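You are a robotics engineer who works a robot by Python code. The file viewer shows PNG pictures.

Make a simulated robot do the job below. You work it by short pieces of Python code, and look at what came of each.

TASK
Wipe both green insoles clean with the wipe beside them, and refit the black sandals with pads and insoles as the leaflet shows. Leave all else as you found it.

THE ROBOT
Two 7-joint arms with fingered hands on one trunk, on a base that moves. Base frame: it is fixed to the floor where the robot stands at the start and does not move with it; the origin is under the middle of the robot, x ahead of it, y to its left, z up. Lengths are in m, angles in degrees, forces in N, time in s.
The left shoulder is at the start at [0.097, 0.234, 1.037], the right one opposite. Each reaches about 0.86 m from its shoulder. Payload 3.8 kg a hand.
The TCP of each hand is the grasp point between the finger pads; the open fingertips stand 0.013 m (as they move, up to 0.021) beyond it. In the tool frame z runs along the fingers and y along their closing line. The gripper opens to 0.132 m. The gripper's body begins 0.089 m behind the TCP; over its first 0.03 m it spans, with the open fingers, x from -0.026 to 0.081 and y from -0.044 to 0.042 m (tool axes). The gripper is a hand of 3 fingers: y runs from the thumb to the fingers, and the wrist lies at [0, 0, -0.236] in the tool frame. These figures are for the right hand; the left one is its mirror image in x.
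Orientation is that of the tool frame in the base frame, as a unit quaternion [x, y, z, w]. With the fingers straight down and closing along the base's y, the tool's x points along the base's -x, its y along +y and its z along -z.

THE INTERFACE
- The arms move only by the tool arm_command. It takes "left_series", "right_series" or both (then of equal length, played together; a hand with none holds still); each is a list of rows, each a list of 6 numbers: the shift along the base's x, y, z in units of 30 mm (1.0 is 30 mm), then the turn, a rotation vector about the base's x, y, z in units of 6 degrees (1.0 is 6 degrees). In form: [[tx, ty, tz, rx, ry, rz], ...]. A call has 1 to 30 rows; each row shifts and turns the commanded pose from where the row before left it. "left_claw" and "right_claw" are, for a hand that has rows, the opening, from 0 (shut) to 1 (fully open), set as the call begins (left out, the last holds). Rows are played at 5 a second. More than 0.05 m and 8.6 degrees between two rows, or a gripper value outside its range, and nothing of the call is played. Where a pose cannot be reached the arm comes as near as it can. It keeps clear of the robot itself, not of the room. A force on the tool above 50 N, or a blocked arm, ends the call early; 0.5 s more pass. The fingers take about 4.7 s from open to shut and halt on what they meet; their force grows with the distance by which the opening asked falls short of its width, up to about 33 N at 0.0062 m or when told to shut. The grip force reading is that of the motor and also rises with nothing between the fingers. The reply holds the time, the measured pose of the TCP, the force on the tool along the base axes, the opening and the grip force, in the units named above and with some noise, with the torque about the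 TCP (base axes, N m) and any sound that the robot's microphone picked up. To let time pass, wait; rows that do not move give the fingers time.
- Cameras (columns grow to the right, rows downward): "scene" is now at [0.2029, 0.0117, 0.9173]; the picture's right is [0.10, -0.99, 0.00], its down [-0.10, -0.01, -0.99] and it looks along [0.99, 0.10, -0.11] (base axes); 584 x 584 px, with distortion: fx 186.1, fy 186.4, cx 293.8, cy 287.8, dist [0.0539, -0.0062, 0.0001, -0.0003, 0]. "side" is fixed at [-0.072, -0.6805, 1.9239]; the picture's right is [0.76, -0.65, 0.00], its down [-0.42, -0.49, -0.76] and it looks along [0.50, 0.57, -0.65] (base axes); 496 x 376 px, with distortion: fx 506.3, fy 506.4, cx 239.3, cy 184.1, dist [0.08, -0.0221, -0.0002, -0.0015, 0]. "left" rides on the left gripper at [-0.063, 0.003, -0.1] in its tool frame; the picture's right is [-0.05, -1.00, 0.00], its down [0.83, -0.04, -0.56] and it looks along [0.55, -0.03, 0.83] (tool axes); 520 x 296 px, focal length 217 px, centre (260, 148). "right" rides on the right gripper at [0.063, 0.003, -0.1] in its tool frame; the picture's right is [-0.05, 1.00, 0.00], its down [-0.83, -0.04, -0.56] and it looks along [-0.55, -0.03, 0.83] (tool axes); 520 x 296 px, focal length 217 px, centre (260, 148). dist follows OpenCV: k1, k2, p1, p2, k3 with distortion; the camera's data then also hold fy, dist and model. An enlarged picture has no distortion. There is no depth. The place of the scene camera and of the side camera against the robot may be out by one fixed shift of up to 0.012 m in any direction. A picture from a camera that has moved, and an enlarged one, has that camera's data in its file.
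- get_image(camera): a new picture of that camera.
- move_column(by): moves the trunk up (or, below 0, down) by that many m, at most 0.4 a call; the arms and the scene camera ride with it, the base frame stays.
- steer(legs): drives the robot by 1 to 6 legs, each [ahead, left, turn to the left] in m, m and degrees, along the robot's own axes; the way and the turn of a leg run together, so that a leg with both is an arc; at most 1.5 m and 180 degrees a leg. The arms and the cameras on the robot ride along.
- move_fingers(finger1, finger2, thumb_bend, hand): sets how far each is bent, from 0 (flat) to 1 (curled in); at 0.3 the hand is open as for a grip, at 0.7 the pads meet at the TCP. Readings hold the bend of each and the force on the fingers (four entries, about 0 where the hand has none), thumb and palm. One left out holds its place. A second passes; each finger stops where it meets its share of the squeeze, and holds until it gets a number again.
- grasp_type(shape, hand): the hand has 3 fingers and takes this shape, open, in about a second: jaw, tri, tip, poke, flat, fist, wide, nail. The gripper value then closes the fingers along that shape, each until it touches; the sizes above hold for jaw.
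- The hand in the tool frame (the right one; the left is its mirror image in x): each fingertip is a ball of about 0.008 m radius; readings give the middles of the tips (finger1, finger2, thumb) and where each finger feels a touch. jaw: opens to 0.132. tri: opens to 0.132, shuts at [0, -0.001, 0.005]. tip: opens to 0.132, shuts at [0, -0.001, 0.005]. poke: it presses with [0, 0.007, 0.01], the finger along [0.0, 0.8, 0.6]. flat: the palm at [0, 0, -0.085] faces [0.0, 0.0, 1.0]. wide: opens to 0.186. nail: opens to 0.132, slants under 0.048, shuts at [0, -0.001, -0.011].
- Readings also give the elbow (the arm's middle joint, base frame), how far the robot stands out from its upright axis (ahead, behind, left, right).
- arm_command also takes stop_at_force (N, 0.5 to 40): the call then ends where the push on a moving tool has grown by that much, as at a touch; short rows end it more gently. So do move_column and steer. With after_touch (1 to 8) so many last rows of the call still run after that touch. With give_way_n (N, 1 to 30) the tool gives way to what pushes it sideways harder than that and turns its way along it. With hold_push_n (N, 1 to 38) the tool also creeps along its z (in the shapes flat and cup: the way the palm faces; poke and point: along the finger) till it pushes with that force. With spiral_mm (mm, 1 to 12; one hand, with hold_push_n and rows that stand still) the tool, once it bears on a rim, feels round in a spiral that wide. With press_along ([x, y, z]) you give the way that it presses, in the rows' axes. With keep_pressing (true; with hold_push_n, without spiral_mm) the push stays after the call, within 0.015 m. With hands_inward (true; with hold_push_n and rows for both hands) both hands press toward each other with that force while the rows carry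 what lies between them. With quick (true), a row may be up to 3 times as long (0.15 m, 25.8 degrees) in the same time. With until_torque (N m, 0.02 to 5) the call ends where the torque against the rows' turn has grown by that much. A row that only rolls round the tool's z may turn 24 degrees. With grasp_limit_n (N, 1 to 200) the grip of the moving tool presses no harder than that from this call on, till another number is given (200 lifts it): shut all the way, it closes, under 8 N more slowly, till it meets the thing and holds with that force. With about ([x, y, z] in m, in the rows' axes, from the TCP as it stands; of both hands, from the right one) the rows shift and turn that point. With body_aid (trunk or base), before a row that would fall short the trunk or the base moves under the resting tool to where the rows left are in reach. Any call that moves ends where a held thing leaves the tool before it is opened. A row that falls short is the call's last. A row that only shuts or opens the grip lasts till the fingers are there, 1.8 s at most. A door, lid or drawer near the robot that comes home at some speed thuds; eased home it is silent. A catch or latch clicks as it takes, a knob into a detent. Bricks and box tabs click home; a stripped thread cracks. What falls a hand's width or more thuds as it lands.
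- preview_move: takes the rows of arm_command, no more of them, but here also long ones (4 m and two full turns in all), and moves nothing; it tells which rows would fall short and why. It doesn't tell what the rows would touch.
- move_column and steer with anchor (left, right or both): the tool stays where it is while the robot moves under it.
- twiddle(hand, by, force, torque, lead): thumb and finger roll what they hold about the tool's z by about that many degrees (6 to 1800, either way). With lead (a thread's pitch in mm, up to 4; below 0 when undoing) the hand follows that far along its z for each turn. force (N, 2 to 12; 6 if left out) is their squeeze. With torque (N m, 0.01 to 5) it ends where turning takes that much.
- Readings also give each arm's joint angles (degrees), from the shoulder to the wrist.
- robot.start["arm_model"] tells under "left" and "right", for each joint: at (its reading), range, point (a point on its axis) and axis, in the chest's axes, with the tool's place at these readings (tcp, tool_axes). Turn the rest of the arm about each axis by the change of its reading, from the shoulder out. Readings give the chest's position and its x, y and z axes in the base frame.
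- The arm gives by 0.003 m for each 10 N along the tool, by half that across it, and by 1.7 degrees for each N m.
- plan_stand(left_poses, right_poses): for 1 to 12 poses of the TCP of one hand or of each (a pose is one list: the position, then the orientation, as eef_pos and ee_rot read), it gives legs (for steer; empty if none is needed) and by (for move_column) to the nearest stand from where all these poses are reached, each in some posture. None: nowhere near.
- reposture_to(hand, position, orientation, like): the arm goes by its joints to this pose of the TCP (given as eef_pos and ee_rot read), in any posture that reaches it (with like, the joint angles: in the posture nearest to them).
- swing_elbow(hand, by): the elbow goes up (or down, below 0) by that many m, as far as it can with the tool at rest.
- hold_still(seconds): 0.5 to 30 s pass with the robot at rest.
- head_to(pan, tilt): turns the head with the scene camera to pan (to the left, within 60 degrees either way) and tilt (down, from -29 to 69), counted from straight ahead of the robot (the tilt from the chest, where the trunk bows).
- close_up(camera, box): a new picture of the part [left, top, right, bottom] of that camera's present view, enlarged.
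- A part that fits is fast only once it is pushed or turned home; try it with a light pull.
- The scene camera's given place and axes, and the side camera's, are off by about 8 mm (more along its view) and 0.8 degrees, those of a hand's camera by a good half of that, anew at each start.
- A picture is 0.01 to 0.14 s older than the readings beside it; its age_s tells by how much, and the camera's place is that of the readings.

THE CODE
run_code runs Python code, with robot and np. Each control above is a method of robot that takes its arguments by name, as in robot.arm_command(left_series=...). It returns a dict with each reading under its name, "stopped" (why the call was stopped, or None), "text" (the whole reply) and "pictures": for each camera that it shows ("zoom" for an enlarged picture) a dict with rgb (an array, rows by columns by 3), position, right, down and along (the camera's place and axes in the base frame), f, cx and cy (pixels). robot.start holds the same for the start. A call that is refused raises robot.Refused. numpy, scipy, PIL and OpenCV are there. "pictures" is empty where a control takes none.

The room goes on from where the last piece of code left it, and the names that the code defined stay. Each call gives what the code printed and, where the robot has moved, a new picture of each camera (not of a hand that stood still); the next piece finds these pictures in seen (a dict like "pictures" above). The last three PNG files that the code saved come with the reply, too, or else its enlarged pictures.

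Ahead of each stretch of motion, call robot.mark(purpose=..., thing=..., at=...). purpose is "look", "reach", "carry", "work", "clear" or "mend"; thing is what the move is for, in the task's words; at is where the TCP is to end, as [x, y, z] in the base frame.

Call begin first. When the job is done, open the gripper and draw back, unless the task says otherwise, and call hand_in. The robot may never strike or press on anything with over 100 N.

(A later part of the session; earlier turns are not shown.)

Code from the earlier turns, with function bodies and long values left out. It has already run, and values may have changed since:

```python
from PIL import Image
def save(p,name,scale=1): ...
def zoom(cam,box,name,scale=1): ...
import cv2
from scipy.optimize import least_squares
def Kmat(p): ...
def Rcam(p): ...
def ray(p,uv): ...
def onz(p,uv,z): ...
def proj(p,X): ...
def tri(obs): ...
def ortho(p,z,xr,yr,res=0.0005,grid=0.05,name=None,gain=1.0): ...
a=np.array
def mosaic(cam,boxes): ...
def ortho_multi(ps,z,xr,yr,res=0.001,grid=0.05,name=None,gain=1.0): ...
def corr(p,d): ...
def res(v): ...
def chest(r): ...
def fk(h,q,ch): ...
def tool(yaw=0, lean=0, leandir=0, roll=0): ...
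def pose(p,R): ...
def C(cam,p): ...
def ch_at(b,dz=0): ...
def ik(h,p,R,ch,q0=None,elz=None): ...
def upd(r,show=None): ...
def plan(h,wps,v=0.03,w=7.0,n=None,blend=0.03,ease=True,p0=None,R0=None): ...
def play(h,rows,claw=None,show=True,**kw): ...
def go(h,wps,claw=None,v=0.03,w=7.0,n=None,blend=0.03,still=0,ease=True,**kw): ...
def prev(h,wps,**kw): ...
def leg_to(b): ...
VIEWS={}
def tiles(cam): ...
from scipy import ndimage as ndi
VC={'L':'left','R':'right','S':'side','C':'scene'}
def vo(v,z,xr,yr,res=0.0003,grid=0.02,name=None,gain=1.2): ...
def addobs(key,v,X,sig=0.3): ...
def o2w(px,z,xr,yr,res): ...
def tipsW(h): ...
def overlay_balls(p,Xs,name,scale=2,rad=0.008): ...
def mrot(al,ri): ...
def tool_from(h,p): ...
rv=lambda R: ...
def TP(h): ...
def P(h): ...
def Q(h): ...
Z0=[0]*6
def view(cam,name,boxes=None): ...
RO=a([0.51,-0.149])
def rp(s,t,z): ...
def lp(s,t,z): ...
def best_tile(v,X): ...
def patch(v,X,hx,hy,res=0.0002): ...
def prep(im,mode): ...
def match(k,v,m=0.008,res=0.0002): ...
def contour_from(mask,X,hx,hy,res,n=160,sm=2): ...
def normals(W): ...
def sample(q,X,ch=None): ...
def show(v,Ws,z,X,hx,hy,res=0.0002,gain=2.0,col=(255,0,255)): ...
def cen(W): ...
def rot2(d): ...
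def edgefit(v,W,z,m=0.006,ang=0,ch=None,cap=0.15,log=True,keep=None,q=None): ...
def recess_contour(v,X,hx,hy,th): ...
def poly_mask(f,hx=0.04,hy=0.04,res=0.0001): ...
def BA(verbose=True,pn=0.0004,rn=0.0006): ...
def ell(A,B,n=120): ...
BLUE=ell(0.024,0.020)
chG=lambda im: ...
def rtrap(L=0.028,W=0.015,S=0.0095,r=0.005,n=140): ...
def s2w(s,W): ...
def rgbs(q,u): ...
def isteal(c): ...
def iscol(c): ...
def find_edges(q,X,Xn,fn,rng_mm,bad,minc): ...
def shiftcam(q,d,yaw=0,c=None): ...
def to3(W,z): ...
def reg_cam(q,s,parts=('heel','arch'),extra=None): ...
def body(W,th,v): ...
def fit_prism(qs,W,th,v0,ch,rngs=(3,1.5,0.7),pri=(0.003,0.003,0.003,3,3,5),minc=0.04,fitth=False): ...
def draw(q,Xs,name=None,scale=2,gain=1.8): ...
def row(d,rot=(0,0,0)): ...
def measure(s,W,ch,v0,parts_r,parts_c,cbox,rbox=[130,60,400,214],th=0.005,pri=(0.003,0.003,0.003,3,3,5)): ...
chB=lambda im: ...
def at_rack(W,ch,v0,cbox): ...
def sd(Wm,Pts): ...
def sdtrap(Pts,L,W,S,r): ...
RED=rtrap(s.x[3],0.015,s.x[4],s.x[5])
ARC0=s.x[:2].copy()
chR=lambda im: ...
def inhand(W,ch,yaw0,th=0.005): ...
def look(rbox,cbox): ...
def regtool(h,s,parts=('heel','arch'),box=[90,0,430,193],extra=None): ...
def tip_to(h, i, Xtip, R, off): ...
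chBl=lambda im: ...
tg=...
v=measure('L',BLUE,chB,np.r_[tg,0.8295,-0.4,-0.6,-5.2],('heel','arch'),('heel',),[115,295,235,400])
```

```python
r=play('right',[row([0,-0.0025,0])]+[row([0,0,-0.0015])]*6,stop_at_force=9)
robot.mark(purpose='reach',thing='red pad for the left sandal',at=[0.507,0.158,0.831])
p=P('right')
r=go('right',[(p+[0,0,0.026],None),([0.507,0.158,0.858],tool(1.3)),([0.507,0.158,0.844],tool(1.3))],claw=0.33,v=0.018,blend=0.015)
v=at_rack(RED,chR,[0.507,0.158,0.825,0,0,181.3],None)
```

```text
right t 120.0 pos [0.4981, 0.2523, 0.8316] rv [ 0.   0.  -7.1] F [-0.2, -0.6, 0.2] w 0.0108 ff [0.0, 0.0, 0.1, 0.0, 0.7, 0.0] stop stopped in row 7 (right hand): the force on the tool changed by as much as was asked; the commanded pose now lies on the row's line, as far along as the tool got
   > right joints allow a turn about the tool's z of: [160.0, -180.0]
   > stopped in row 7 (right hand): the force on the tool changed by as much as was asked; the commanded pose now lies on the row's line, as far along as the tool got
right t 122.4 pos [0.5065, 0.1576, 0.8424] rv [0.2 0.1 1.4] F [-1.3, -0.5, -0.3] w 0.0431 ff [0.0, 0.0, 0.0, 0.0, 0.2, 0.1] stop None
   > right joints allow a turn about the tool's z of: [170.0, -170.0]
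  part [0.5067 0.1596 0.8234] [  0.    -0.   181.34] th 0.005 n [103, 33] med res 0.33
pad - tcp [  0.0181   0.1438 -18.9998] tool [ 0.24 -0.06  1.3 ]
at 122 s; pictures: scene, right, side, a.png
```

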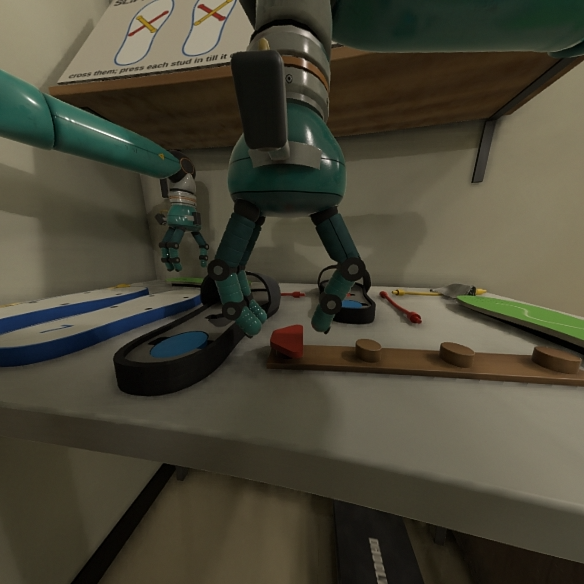

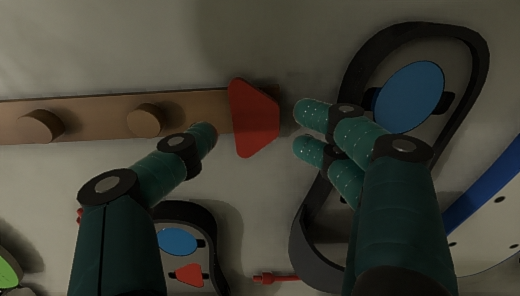

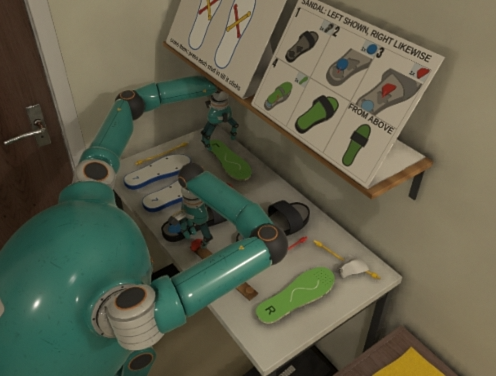

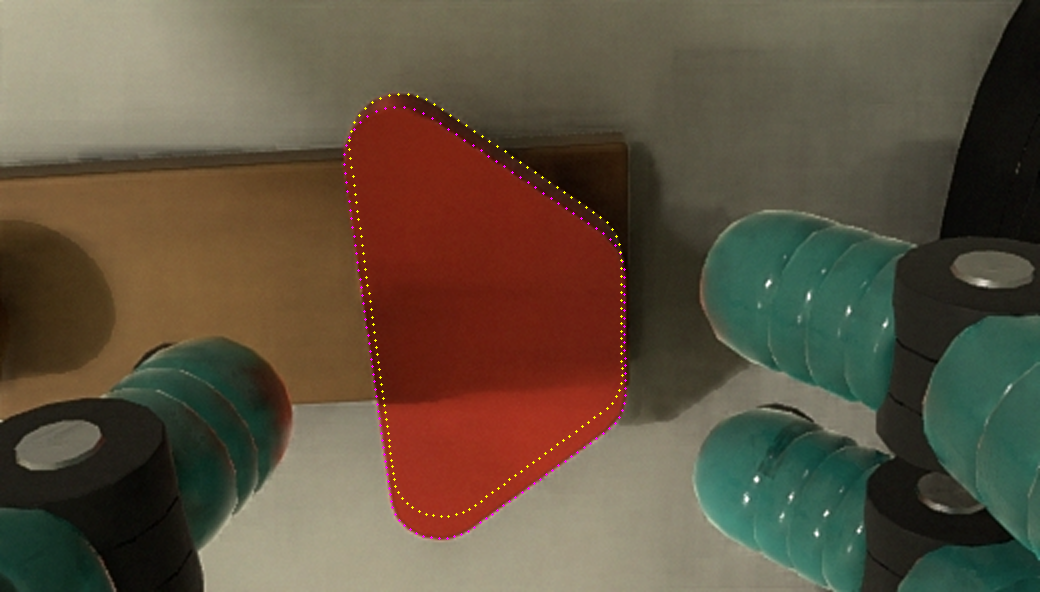

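```python
d=a([-0.0003,-0.0002,-0.0123])
r=play('right',[row(d*0.4),row(d*0.35),row(d*0.25)])
r=play('right',[Z0]*2,claw=0.13,grasp_limit_n=5)
print(r['right_fingertips'],r.get('right_touch'))
v=inhand(RED,chR,181.3)
ff=r['right_finger forces']
if min(ff[0],ff[1],ff[4])>0.8:
    tg=s2w('L',ARC0); print('target',tg)
    o=v[:2]-P('right')[:2]; yw=-5.6-(v[5]-181.3)
    robot.mark(purpose='carry',thing='red pad into the left sandal arch',at=[float(tg[0]),float(tg[1]),0.837])
    p=P('right')
    r=go('right',[(p+[0,0,0.028],None),(np.r_[tg-o,0.858],tool(yw)),(np.r_[tg-o,0.846],tool(yw))],v=0.018,blend=0.02)
    print(proj(C('scene',seen['scene']),np.r_[tg,0.825]))
    v=measure('L',RED,chR,np.r_[tg,0.838,0,0,174.4],('arch',),('arch',),[180,270,275,355]); print((v[:2]-tg)*1000)
```

```text
right t 123.3 pos [0.5071, 0.1583, 0.83] rv [0.1 0.1 1.4] F [-0.2, -0.3, -0.7] w 0.0431 ff [0.0, 0.0, 0.0, 0.0, 0.0, 0.0] stop None
   > right joints allow a turn about the tool's z of: [170.0, -170.0]
right t 124.3 pos [0.5071, 0.1584, 0.8302] rv [0.2 0.1 1.4] F [0.3, 0.0, -0.2] w 0.0255 ff [2.2, 2.2, 0.0, 0.0, 4.4, 0.0] stop None
   > right joints allow a turn about the tool's z of: [170.0, -170.0]
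[[0.0117, 0.0206, 0.0056], [-0.0124, 0.021, 0.0048], [0.0003, -0.0216, 0.0039]] [[0.0096, 0.014, 0.0054], [-0.0096, 0.0148, 0.0054], [-0.0007, -0.0156, 0.0057]]
  part [0.5075 0.1576 0.8253] [  2.35  -3.54 180.54] th 0.005 n [94, 30] med res 0.46
pad - tcp [ 2.1122  0.3817 -7.3253] tool [ 0.16 -0.04  1.31]
target [0.5632 0.244 ]
right t 126.8 pos [0.5635, 0.2439, 0.8441] rv [-0.2 -0.2 -4.8] F [0.0, 0.1, -0.4] w 0.0255 ff [2.4, 2.4, 0.1, 0.0, 4.4, 0.1] stop None
   > right joints allow a turn about the tool's z of: [200.0, -170.0]
[224.9066 312.201 ]
  cam shift [ 1.06 -0.45 -2.33] yaw -0.77 n [47] med res 0.23
  cam shift [-0.37 -0.54 -0.17] yaw -0.8 n [125] med res 0.24
  part [0.562  0.2437 0.8365] [ -0.23   0.51 174.35] th 0.005 n [88, 21, 20, 58] med res 0.46
[-1.1687 -0.3841]
at 127 s; pictures: scene, right, side, c.png, a.png, b.png
```

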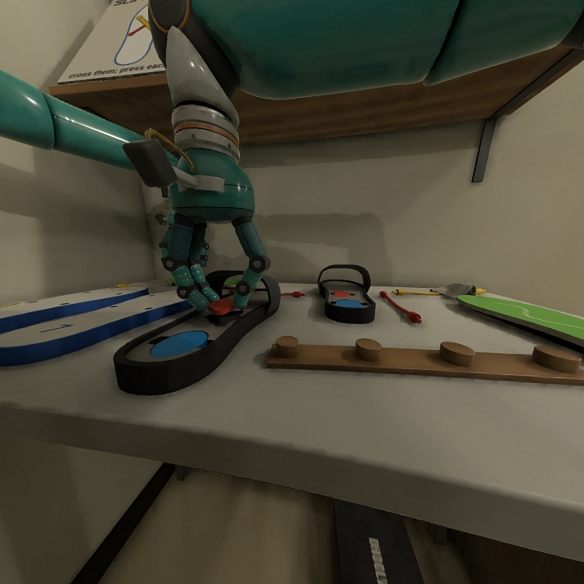

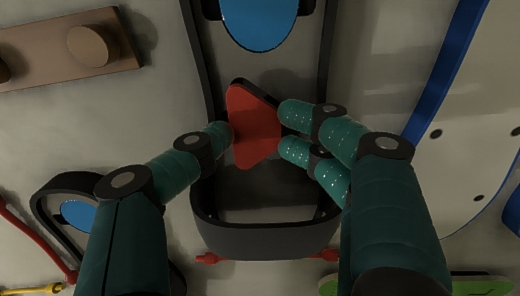

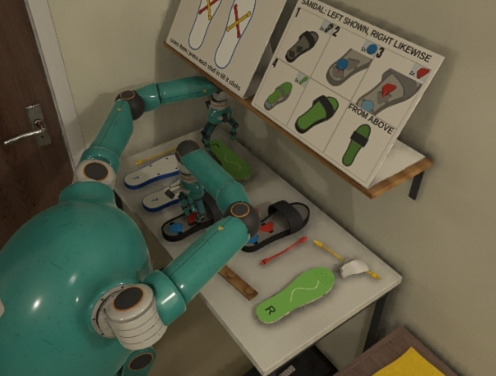

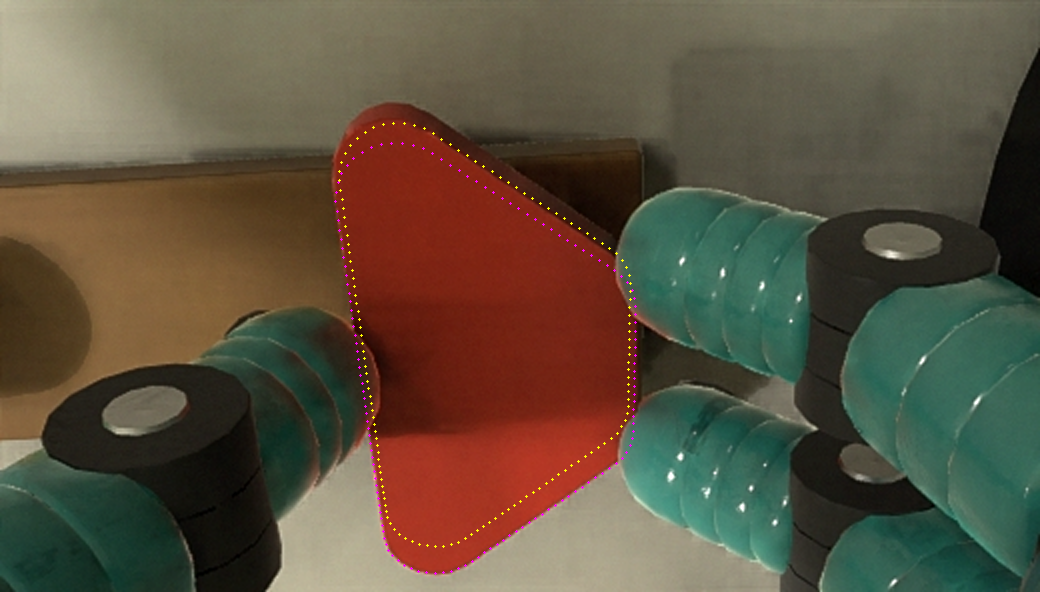

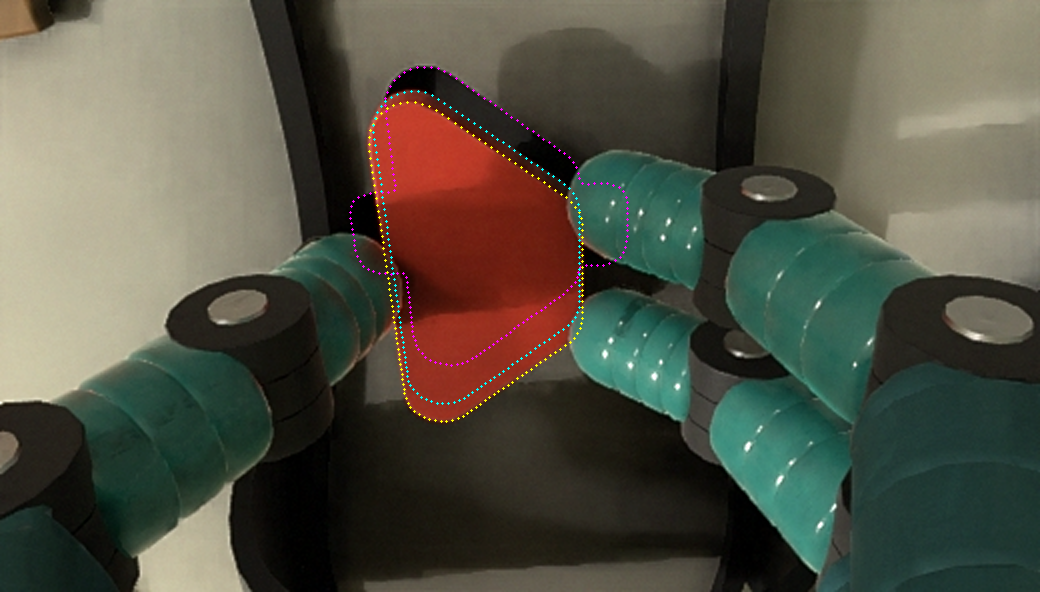

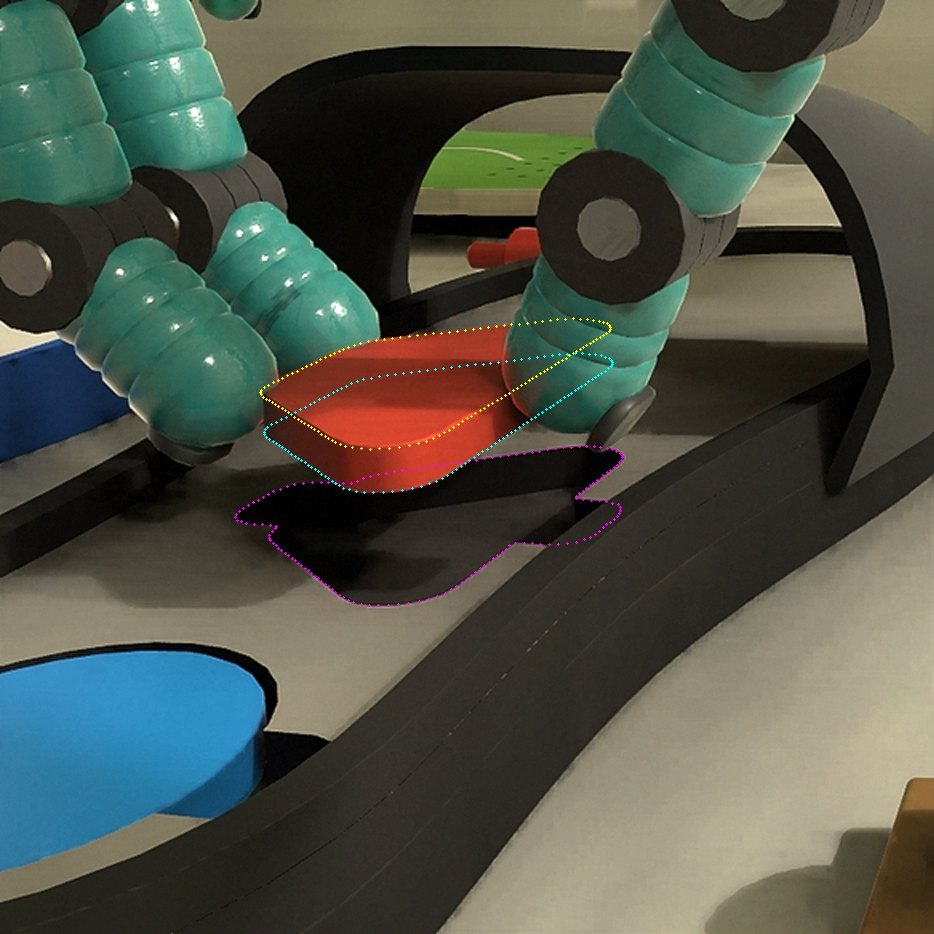

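```python
r=play('right',[row([0.0010,0.0004,-0.0035],[0,0,-0.35]),row([0,0,-0.0016]),row([0,0,-0.001]),row([0,0,-0.0007])],stop_at_force=2.5)
v=measure('L',RED,chR,np.r_[tg,0.8297,0,0.5,174],('arch',),('arch',),[180,270,275,355]); print((v[:2]-tg)*1000)
if np.linalg.norm(v[:2]-tg)<0.00045:
    r=play('right',[Z0]*2,claw=0.235)
    look([130,50,400,204],[180,270,275,355])
```

```text
right t 128.1 pos [0.565, 0.2439, 0.8368] rv [-0.2  0.  -5.2] F [-0.4, 1.1, -0.3] w 0.0255 ff [2.3, 2.4, 0.1, 0.0, 4.4, 0.0] stop None
   > right joints allow a turn about the tool's z of: [170.0, -170.0]
  cam shift [-1.25 -1.43 -2.47] yaw -0.39 n [46] med res 0.31
  cam shift [-0.12 -0.43 -0.38] yaw -0.69 n [92] med res 0.23
  part [0.5638 0.2437 0.8296] [ -0.38  -0.06 174.56] th 0.005 n [88, 20, 20, 55] med res 0.58
[ 0.6607 -0.3393]
at 128 s; pictures: scene, right, side, a.png, b.png
```

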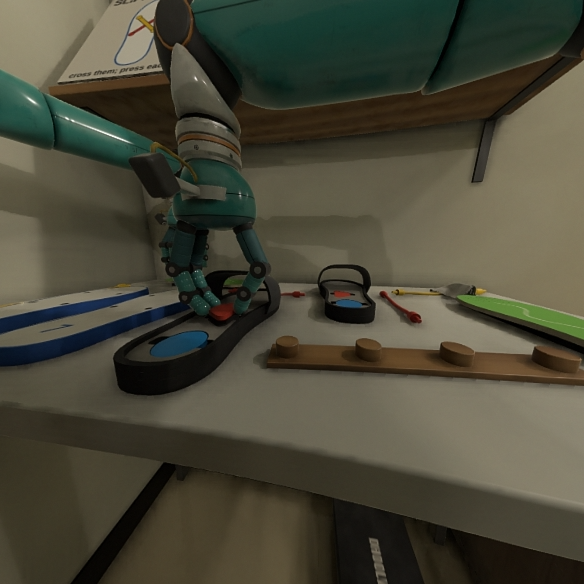

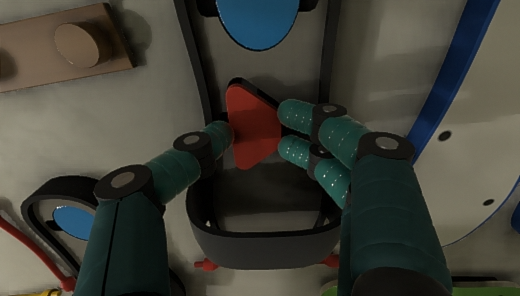

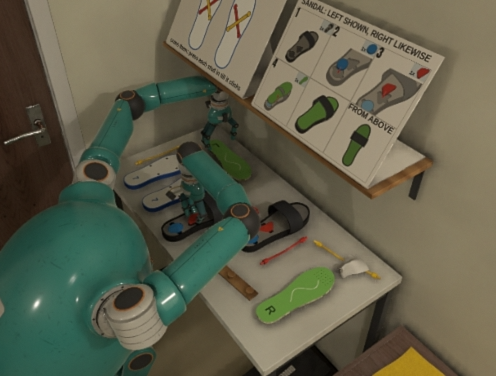

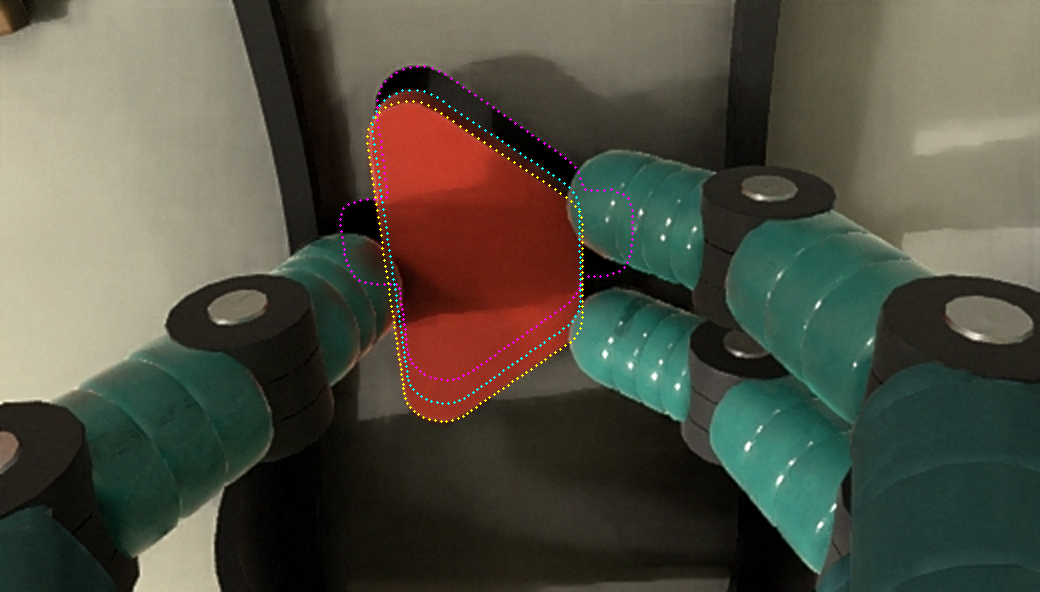

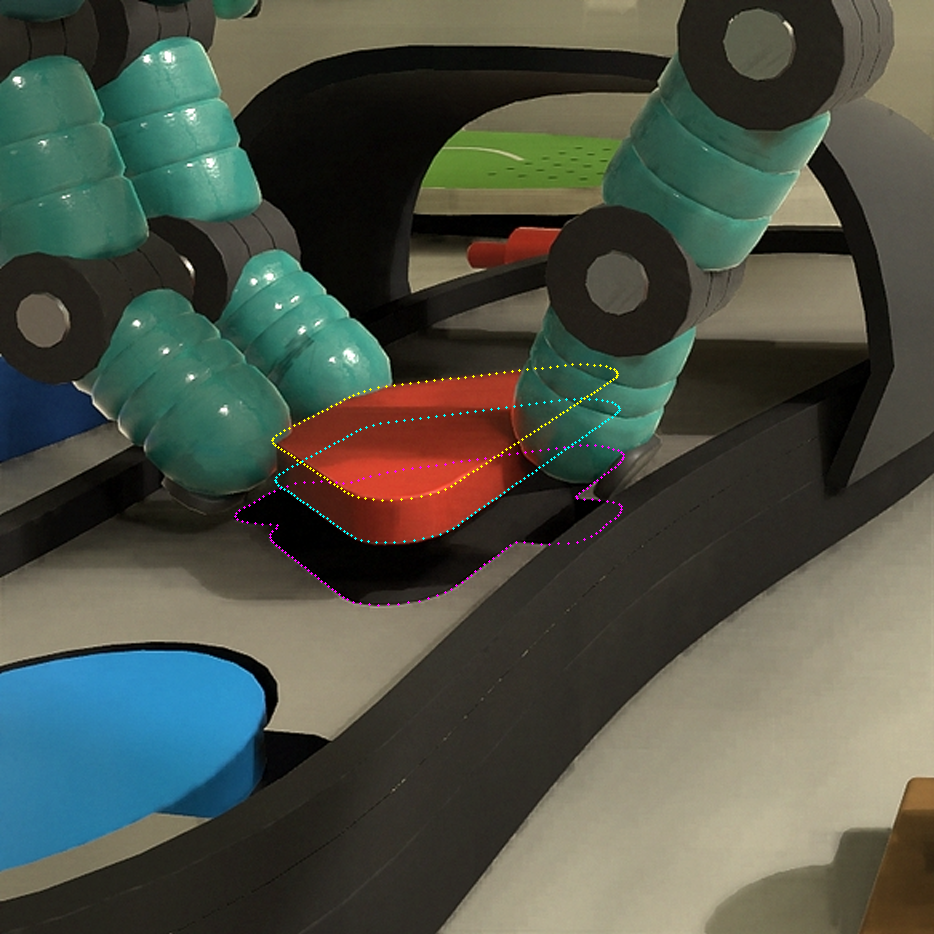

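```python
r=play('right',[row([-0.00055,0.0003,0],[0,0,-0.3])])
v=measure('L',RED,chR,np.r_[tg,0.8297,0,0.3,174],('arch',),('arch',),[180,270,275,355]); print((v[:2]-tg)*1000)
if np.linalg.norm(v[:2]-tg)<0.0005:
    r=play('right',[Z0]*2,claw=0.235)
    look([130,50,400,204],[180,270,275,355])
```

```text
right t 128.7 pos [0.5645, 0.2439, 0.8372] rv [-0.1  0.2 -5.6] F [-0.5, 0.3, 0.2] w 0.0255 ff [2.3, 2.4, 0.0, 0.1, 4.4, 0.0] stop None
   > right joints allow a turn about the tool's z of: [170.0, -170.0]
  cam shift [-0.81  0.07 -2.76] yaw -0.39 n [45] med res 0.27
  cam shift [-0.05 -0.49 -0.37] yaw -0.63 n [97] med res 0.2
  part [0.5635 0.2437 0.83  ] [ -0.58  -0.09 173.98] th 0.005 n [87, 20, 20, 55] med res 0.58
[ 0.3112 -0.3573]
right t 129.6 pos [0.563, 0.2447, 0.8366] rv [-0.1  0.2 -5.6] F [-0.1, 0.0, 1.4] w 0.0288 ff [0.0, 0.0, 0.1, 0.0, 0.7, 0.0] stop None
   > right joints allow a turn about the tool's z of: [170.0, -170.0]
at 130 s; pictures: scene, right, side, a.png, b.png
```

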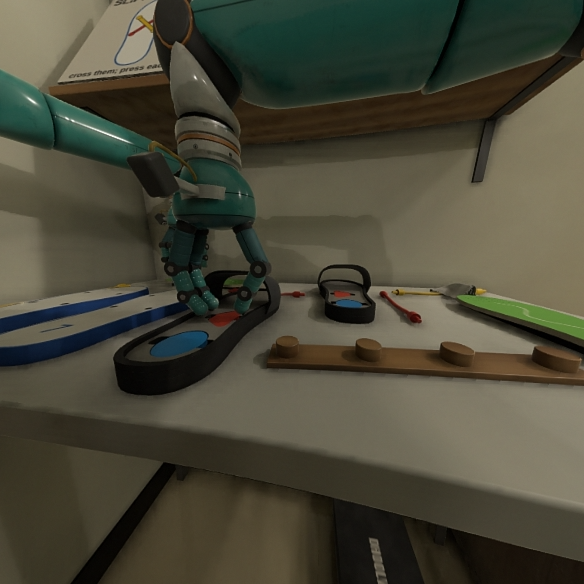

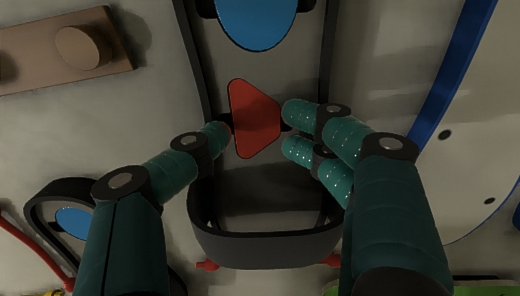

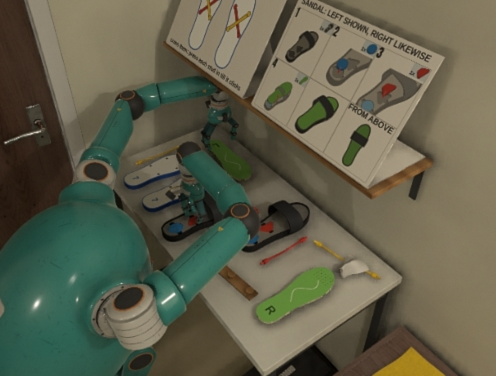

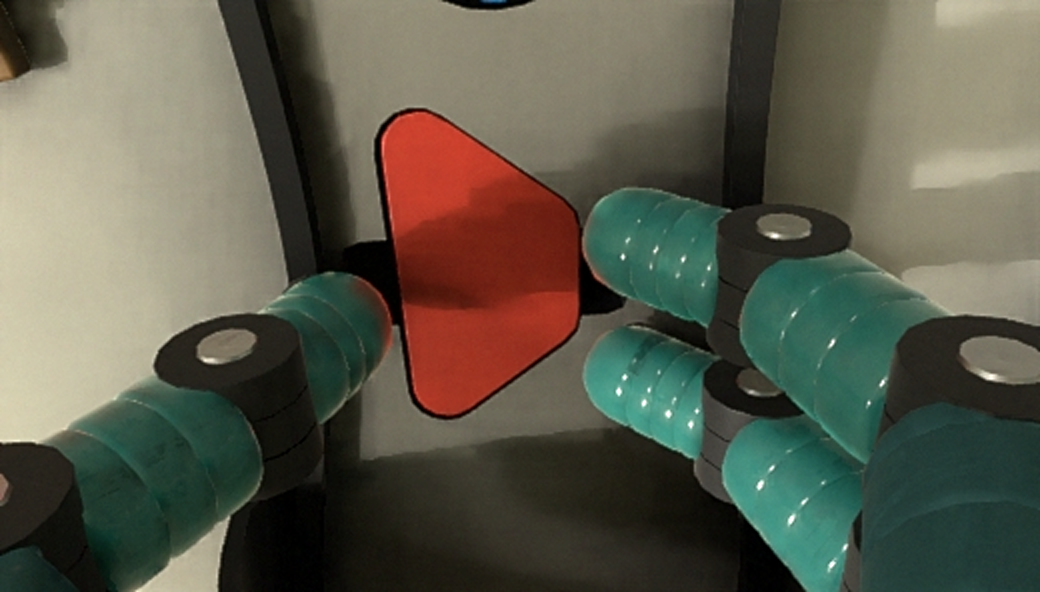

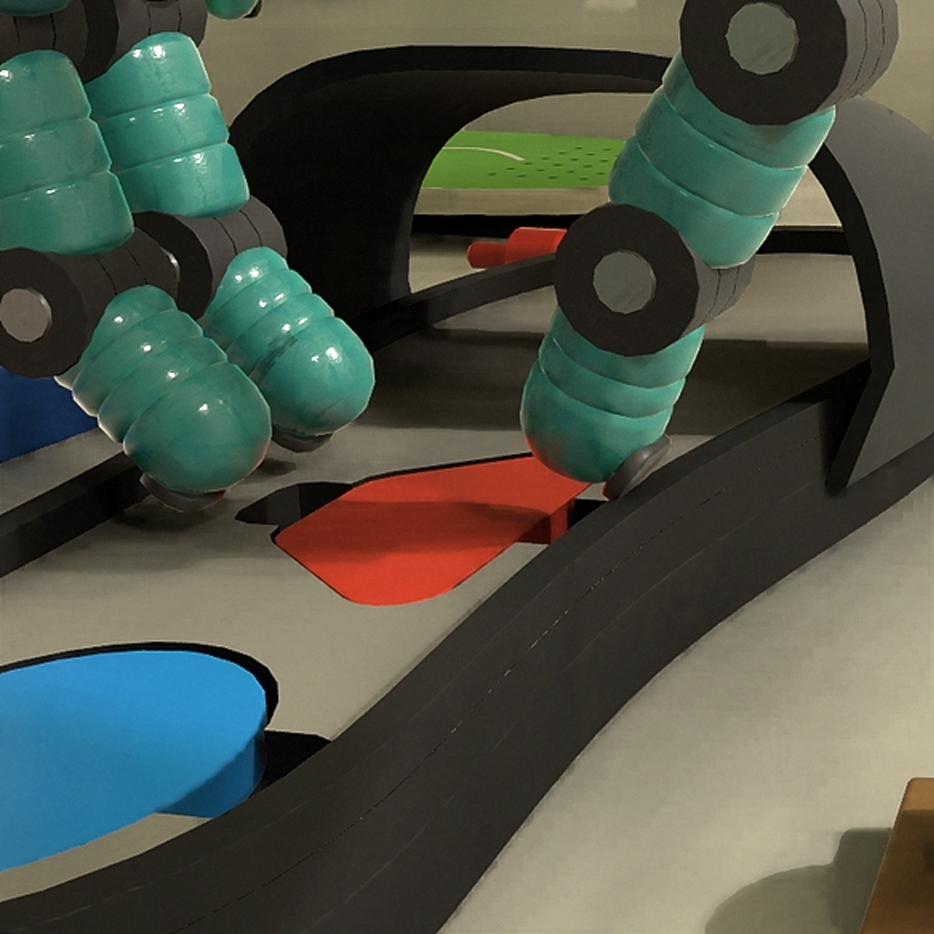

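```python
robot.mark(purpose='work',thing='press the red pad home',at=[0.563,0.243,0.831])
r=play('right',[row([0,-0.001,0]),Z0],claw=0.015,grasp_limit_n=20)
r=play('right',[row([0,0,-0.0016])]*7,stop_at_force=9)
chG=lambda im:(2*im[...,1]-im[...,0]-im[...,2])/100.
def ins_contour(v,X,hx,hy):
    im=vo(v,X[2],(X[0]-hx+0.0001,X[0]+hx),(X[1]-hy+0.0001,X[1]+hy),0.0002,0,None,1.0).astype('float32'); g=cv2.GaussianBlur(chG(im),(0,0),2)
    th=0.5*np.median(g[g>0.25])+0.02; lab,_=ndi.label(g>th); m=ndi.binary_fill_holes(lab==np.bincount(lab[lab>0]).argmax())
    return contour_from(m,X,hx,hy,0.0002,n=300,sm=6)
for vv in ['R9','R0']:
    W=ins_contour(vv,[0.6,-0.158,0.817],0.135,0.055); Wl=(W-RO)@rot2(5.5).T; print(vv,Wl.min(0),Wl.max(0),cen(Wl))
    for s in (-0.01,0.01,0.03,0.045,0.06,0.075,0.09,0.12,0.15,0.18):
        k=np.argsort(abs(Wl[:,0]-s)); up=[i for i in k if Wl[i,1]>0][0]; dn=[i for i in k if Wl[i,1]<0][0]; print('  ',s,Wl[up,1].round(4),Wl[dn,1].round(4),(Wl[up,1]-Wl[dn,1]).round(4))
    if vv=='R9': INSR=Wl
INS=INSR-[INSR[:,0].min()+0.0385,0]
ims=[]
for vv,s,z in [('L13','R',0.8222),('R16','R',0.8222),('S14','L',0.8222),('L0','L',0.8222)]:
    X=s2w(s,[0.09,0]); im=vo(vv,z,(X[0]-0.14,X[0]+0.14),(X[1]-0.06,X[1]+0.06),0.0003,0,None,2.0)[:930,:400].copy()
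    for w in s2w(s,INS): cv2.circle(im,(int(round((X[1]+0.06-w[1])/0.0003)),int(round((X[0]+0.14-w[0])/0.0003))),1,(0,255,0),-1)
    ims.append(im)
Image.fromarray(np.hstack(ims)).save('a.png')
```

```text
right t 130.5 pos [0.5622, 0.2442, 0.8371] rv [-0.1  0.2 -5.6] F [-0.4, -0.7, 0.0] w 0.0089 ff [0.0, 0.0, 0.0, 0.0, 0.0, 0.0] stop None
   > right joints allow a turn about the tool's z of: [170.0, -170.0]
right t 132.8 pos [0.5627, 0.2441, 0.8308] rv [ 0.  -0.1 -5.6] F [0.5, -0.2, 2.1] w 0.0001 ff [0.0, 0.0, 0.0, 0.0, 0.0, 0.0] stop stopped in row 7 (right hand): the force on the tool changed by as much as was asked; the commanded pose now lies on the row's line, as far along as the tool got
   > right joints allow a turn about the tool's z of: [170.0, -170.0]
   > stopped in row 7 (right hand): the force on the tool changed by as much as was asked; the commanded pose now lies on the row's line, as far along as the tool got
R9 [-0.0376 -0.0458] [0.2202 0.0419] [ 0.0969 -0.0022]
   -0.01 0.0297 -0.0333 0.063
   0.01 0.0296 -0.0338 0.0634
   0.03 0.0279 -0.0335 0.0615
   0.045 0.0272 -0.0339 0.0611
   0.06 0.0274 -0.035 0.0624
   0.075 0.0289 -0.0367 0.0656
   0.09 0.0312 -0.039 0.0702
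   0.12 0.0379 -0.0437 0.0815
   0.15 0.0418 -0.0457 0.0875
   0.18 0.0386 -0.0401 0.0787
R0 [-0.0394 -0.0433] [0.2179 0.0443] [0.0947 0.0004]
   -0.01 0.0327 -0.031 0.0637
   0.01 0.0322 -0.0311 0.0633
   0.03 0.0306 -0.0312 0.0618
   0.045 0.0298 -0.0316 0.0614
   0.06 0.03 -0.0328 0.0628
   0.075 0.0318 -0.0347 0.0665
   0.09 0.0343 -0.0367 0.071
   0.12 0.0409 -0.0417 0.0826
   0.15 0.0443 -0.0429 0.0872
   0.18 0.0405 -0.0369 0.0774
at 133 s; pictures: scene, right, side, a.png
```

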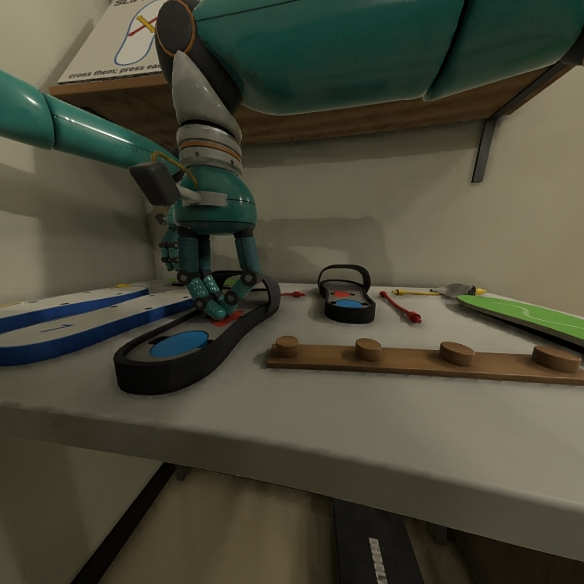

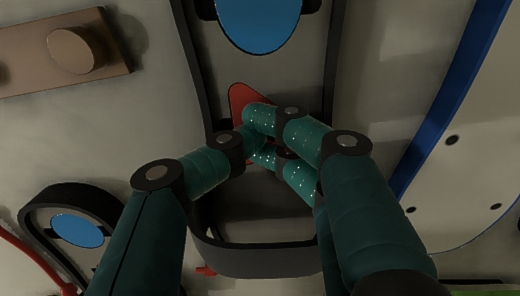

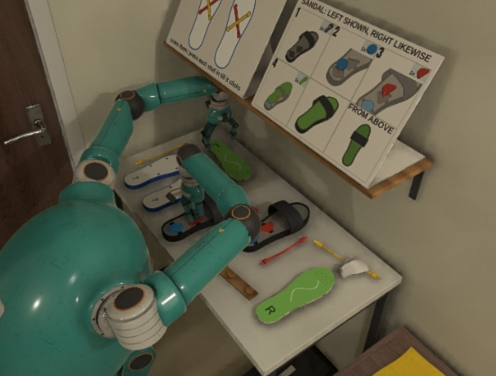

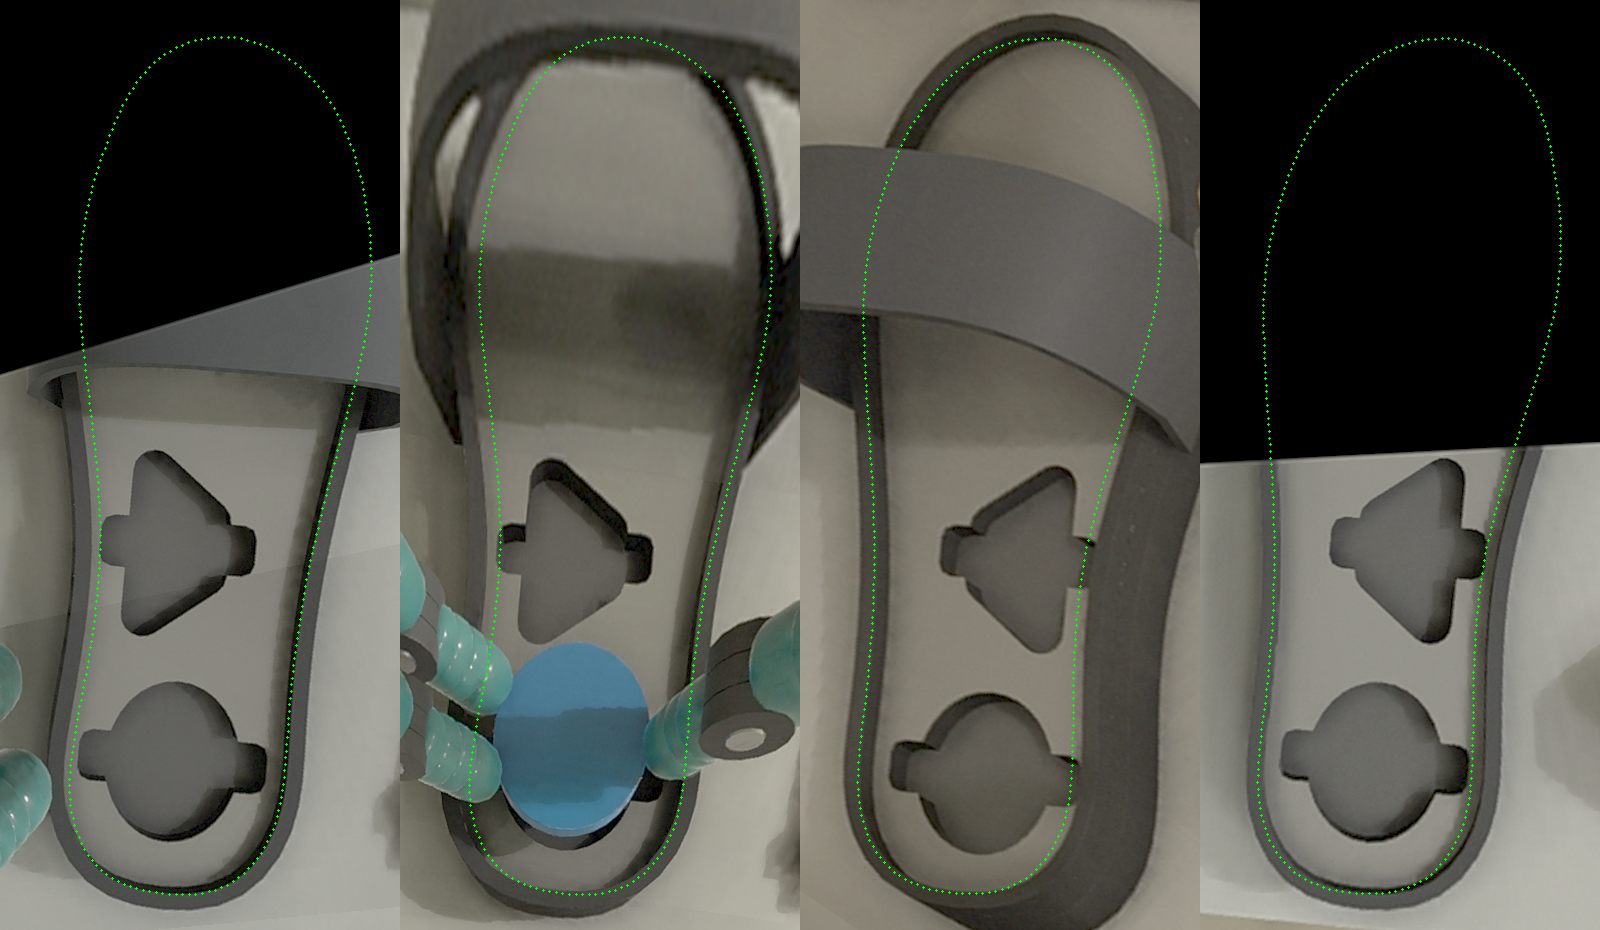

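```python
robot.mark(purpose='reach',thing='right green insole',at=rp(0.05,-0.001,0.821))
p=P('right')
r=go('right',[(p+[-0.005,0,0.035],None),([0.535,0.05,0.89],tool(-5.5))],claw=0.6,v=0.03,blend=0.02)
view('right','R20')
r=go('right',[(rp(0.045,-0.001,0.87),tool(-5.5)),(rp(0.05,-0.001,0.842),tool(-5.5))],v=0.03,blend=0.03)
view('right','R21')
save(VIEWS['R20'][0],'a.png',2)
```

```text
right t 135.7 pos [0.5339, 0.0497, 0.8902] rv [ 0.1 -0.1 -5.6] F [0.0, -0.3, 0.2] w 0.0779 ff [0.0, 0.1, 0.0, 0.0, 0.0, 0.0] stop None
   > right joints allow a turn about the tool's z of: [180.0, -170.0]
right t 138.1 pos [0.5598, -0.1555, 0.8379] rv [ 0.1  0.  -5.6] F [0.3, -0.3, -0.9] w 0.0779 ff [0.0, 0.0, 0.0, 0.0, 0.1, 0.0] stop None
   > right joints allow a turn about the tool's z of: [200.0, -130.0]
at 138 s; pictures: scene, right, side, a.png
```

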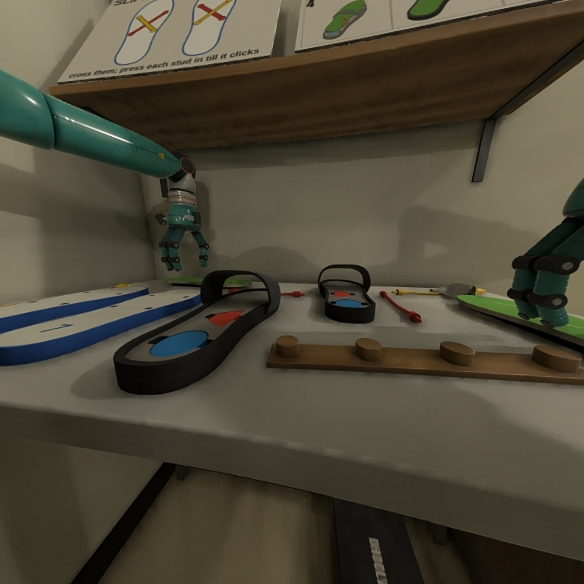

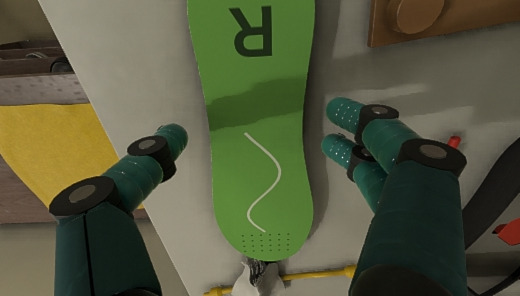

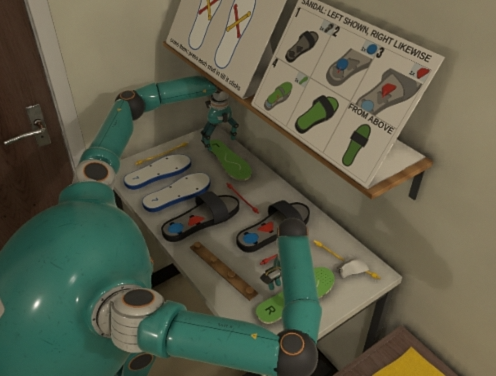

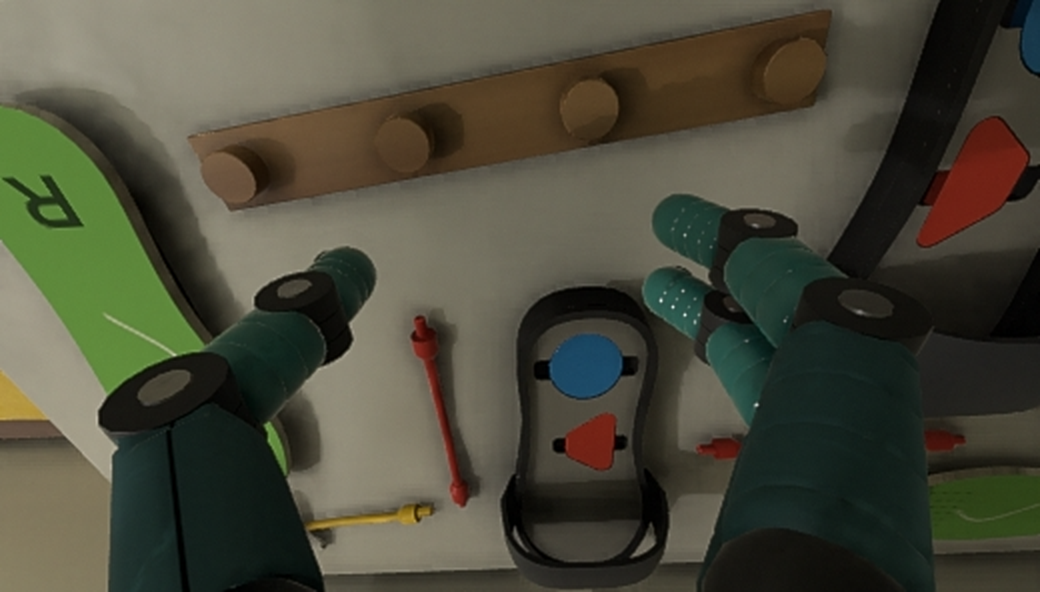

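```python
def fit_flat(qs,W,v0,ch=None,rngs=(4,2,1,0.7),pri=(0.005,0.005,0.004,3,3,3),minc=0.05,bad=None):
    ch=ch or chG; v=a(v0,float); v0=v.copy(); bad=bad or (lambda c:isteal(c).any(1))
    for rng in rngs:
        T,_,N=body(W,0,v); E=[]
        for q in qs:
            vis=((T-q['position'])@q['along']>0.03)
            e,n,ok=find_edges(q,T,N,lambda c:-ch(c),rng,bad,minc); E.append((q,e,n,ok&vis))
        def res(v):
            T=body(W,0,v)[0]
            return np.concatenate([((proj(q,T)-e)*n).sum(1)[ok]/0.7 for q,e,n,ok in E]+[(v-v0)/pri])
        sol=least_squares(res,v,loss='soft_l1',x_scale=[.001,.001,.001,1,1,1]); v=sol.x
    print('  flat',v[:3],v[3:6].round(2),'n',[int(e[3].sum()) for e in E],'med res',np.median(abs(sol.fun)).round(2))
    return v,E
CV=lambda v:[C(VC[v[0]],p) for p in VIEWS[v][1:]]
mir=lambda W:(W*[1,-1])[::-1]
INS=ndi.gaussian_filter1d(INS,0.8,axis=0,mode='wrap')
for it in range(2):
    acc=np.zeros(len(INS)); wt=np.zeros(len(INS))+1e-9
    for vv,m in [('R9',1),('R0',1),('R21',1),('L2',1),('L3',1),('L12',1),('L14',-1),('L11',-1)]:
        W=INS if m>0 else mir(INS); v0=[0.511,-0.147,0.817,0,0,-5.5] if m>0 else [0.857,0.507,0.817,0,0,-99.5]
        print(vv,end=''); v,E=fit_flat(CV(vv),W,v0,pri=(0.005,0.005,0.0003,.02,.02,3))
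        T,_,N=body(W,0,v)
        for q,e,n,ok in E:
            ppm=((proj(q,T+N*0.001)-proj(q,T))*n).sum(1); d=((e-proj(q,T))*n).sum(1)/np.maximum(ppm,1e-3); w=ok*ppm**2*(abs(d)<1.2); d=np.where(w>0,d,0)
            acc+=(d*w)[::m]; wt+=w[::m]
    dn=ndi.gaussian_filter1d(acc,2,mode='wrap')/ndi.gaussian_filter1d(wt,2,mode='wrap'); print('shape change',dn.mean().round(2),dn.std().round(2)); INS=INS+normals(INS)*dn[:,None]/1000
print(INS.min(0),INS.max(0))
v,E=fit_flat(CV('R21'),INS,[0.511,-0.147,0.817,0,0,-5.5],pri=(0.005,0.005,0.004,.05,.05,3)); print((v[:3]-P('right'))*1000,P('right'),rv(Q('right')))
draw(C('right',VIEWS['R21'][0]),[body(INS,0,v)[0]],'a.png',gain=1.2)
vR21=v
```

```text
R9  flat [ 0.5109 -0.149   0.8169] [ 0.    0.   -5.49] n [0, 0, 0, 107, 211, 0, 0, 0, 0] med res 0.01
R0  flat [ 0.5099 -0.1463  0.8159] [-0.    0.   -5.53] n [69, 253, 59, 0, 0, 0, 300, 93] med res 0.0
R21  flat [ 0.5101 -0.1471  0.818 ] [-0.   -0.04 -5.52] n [2, 0, 0, 54, 91, 129, 0, 0, 0] med res 0.25
L2  flat [ 0.5094 -0.1485  0.8157] [ 0.    0.01 -5.53] n [0, 0, 0, 100, 101, 0, 3, 0, 0] med res 0.03
L3  flat [ 0.5092 -0.1476  0.8155] [-0.    0.02 -5.43] n [0, 0, 0, 0, 57, 200, 0, 0, 0] med res 0.34
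L12  flat [ 0.508  -0.1487  0.8148] [ 0.    0.02 -5.58] n [0, 0, 9, 0, 67, 120, 0, 0, 0] med res 0.35
L14  flat [0.8569 0.5028 0.8158] [ -0.    -0.1  -99.59] n [0, 0, 0, 64, 107, 121, 0, 0, 0] med res 0.34
L11  flat [0.8559 0.5022 0.8163] [ -0.    -0.07 -99.55] n [0, 0, 0, 18, 23, 182, 0, 0, 0] med res 0.33
shape change -0.0 0.06
R9  flat [ 0.5109 -0.1491  0.8169] [-0.   0.  -5.5] n [0, 0, 0, 107, 211, 0, 0, 0, 0] med res 0.01
R0  flat [ 0.5099 -0.1463  0.8159] [-0.    0.01 -5.52] n [69, 253, 59, 0, 0, 0, 300, 93] med res 0.0
R21  flat [ 0.5101 -0.1471  0.8181] [-0.   -0.02 -5.53] n [3, 0, 0, 54, 91, 129, 0, 0, 0] med res 0.07
L2  flat [ 0.5096 -0.1485  0.8158] [ 0.    0.01 -5.53] n [0, 0, 0, 100, 101, 0, 3, 0, 0] med res 0.02
L3  flat [ 0.5093 -0.1476  0.8155] [-0.    0.   -5.43] n [0, 0, 0, 0, 57, 200, 0, 0, 0] med res 0.01
L12  flat [ 0.508  -0.1487  0.8149] [ 0.    0.01 -5.54] n [0, 0, 9, 0, 66, 120, 0, 0, 0] med res 0.01
L14  flat [0.8569 0.5027 0.8159] [ -0.    -0.06 -99.58] n [0, 0, 0, 64, 107, 121, 0, 0, 0] med res 0.04
L11  flat [0.8559 0.5022 0.8164] [  0.    -0.02 -99.55] n [0, 0, 0, 17, 23, 182, 0, 0, 0] med res 0.03
shape change -0.0 0.02
[-0.0385 -0.0457] [0.2195 0.0418]
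  flat [ 0.5101 -0.147   0.8181] [-0.03 -0.02 -5.53] n [3, 0, 0, 54, 91, 129, 0, 0, 0] med res 0.08
[-50.1933   8.1727 -21.3013] [ 0.5603 -0.1552  0.8394] [ 0.04 -0.08 -5.56]
at 138 s; pictures: a.png
```

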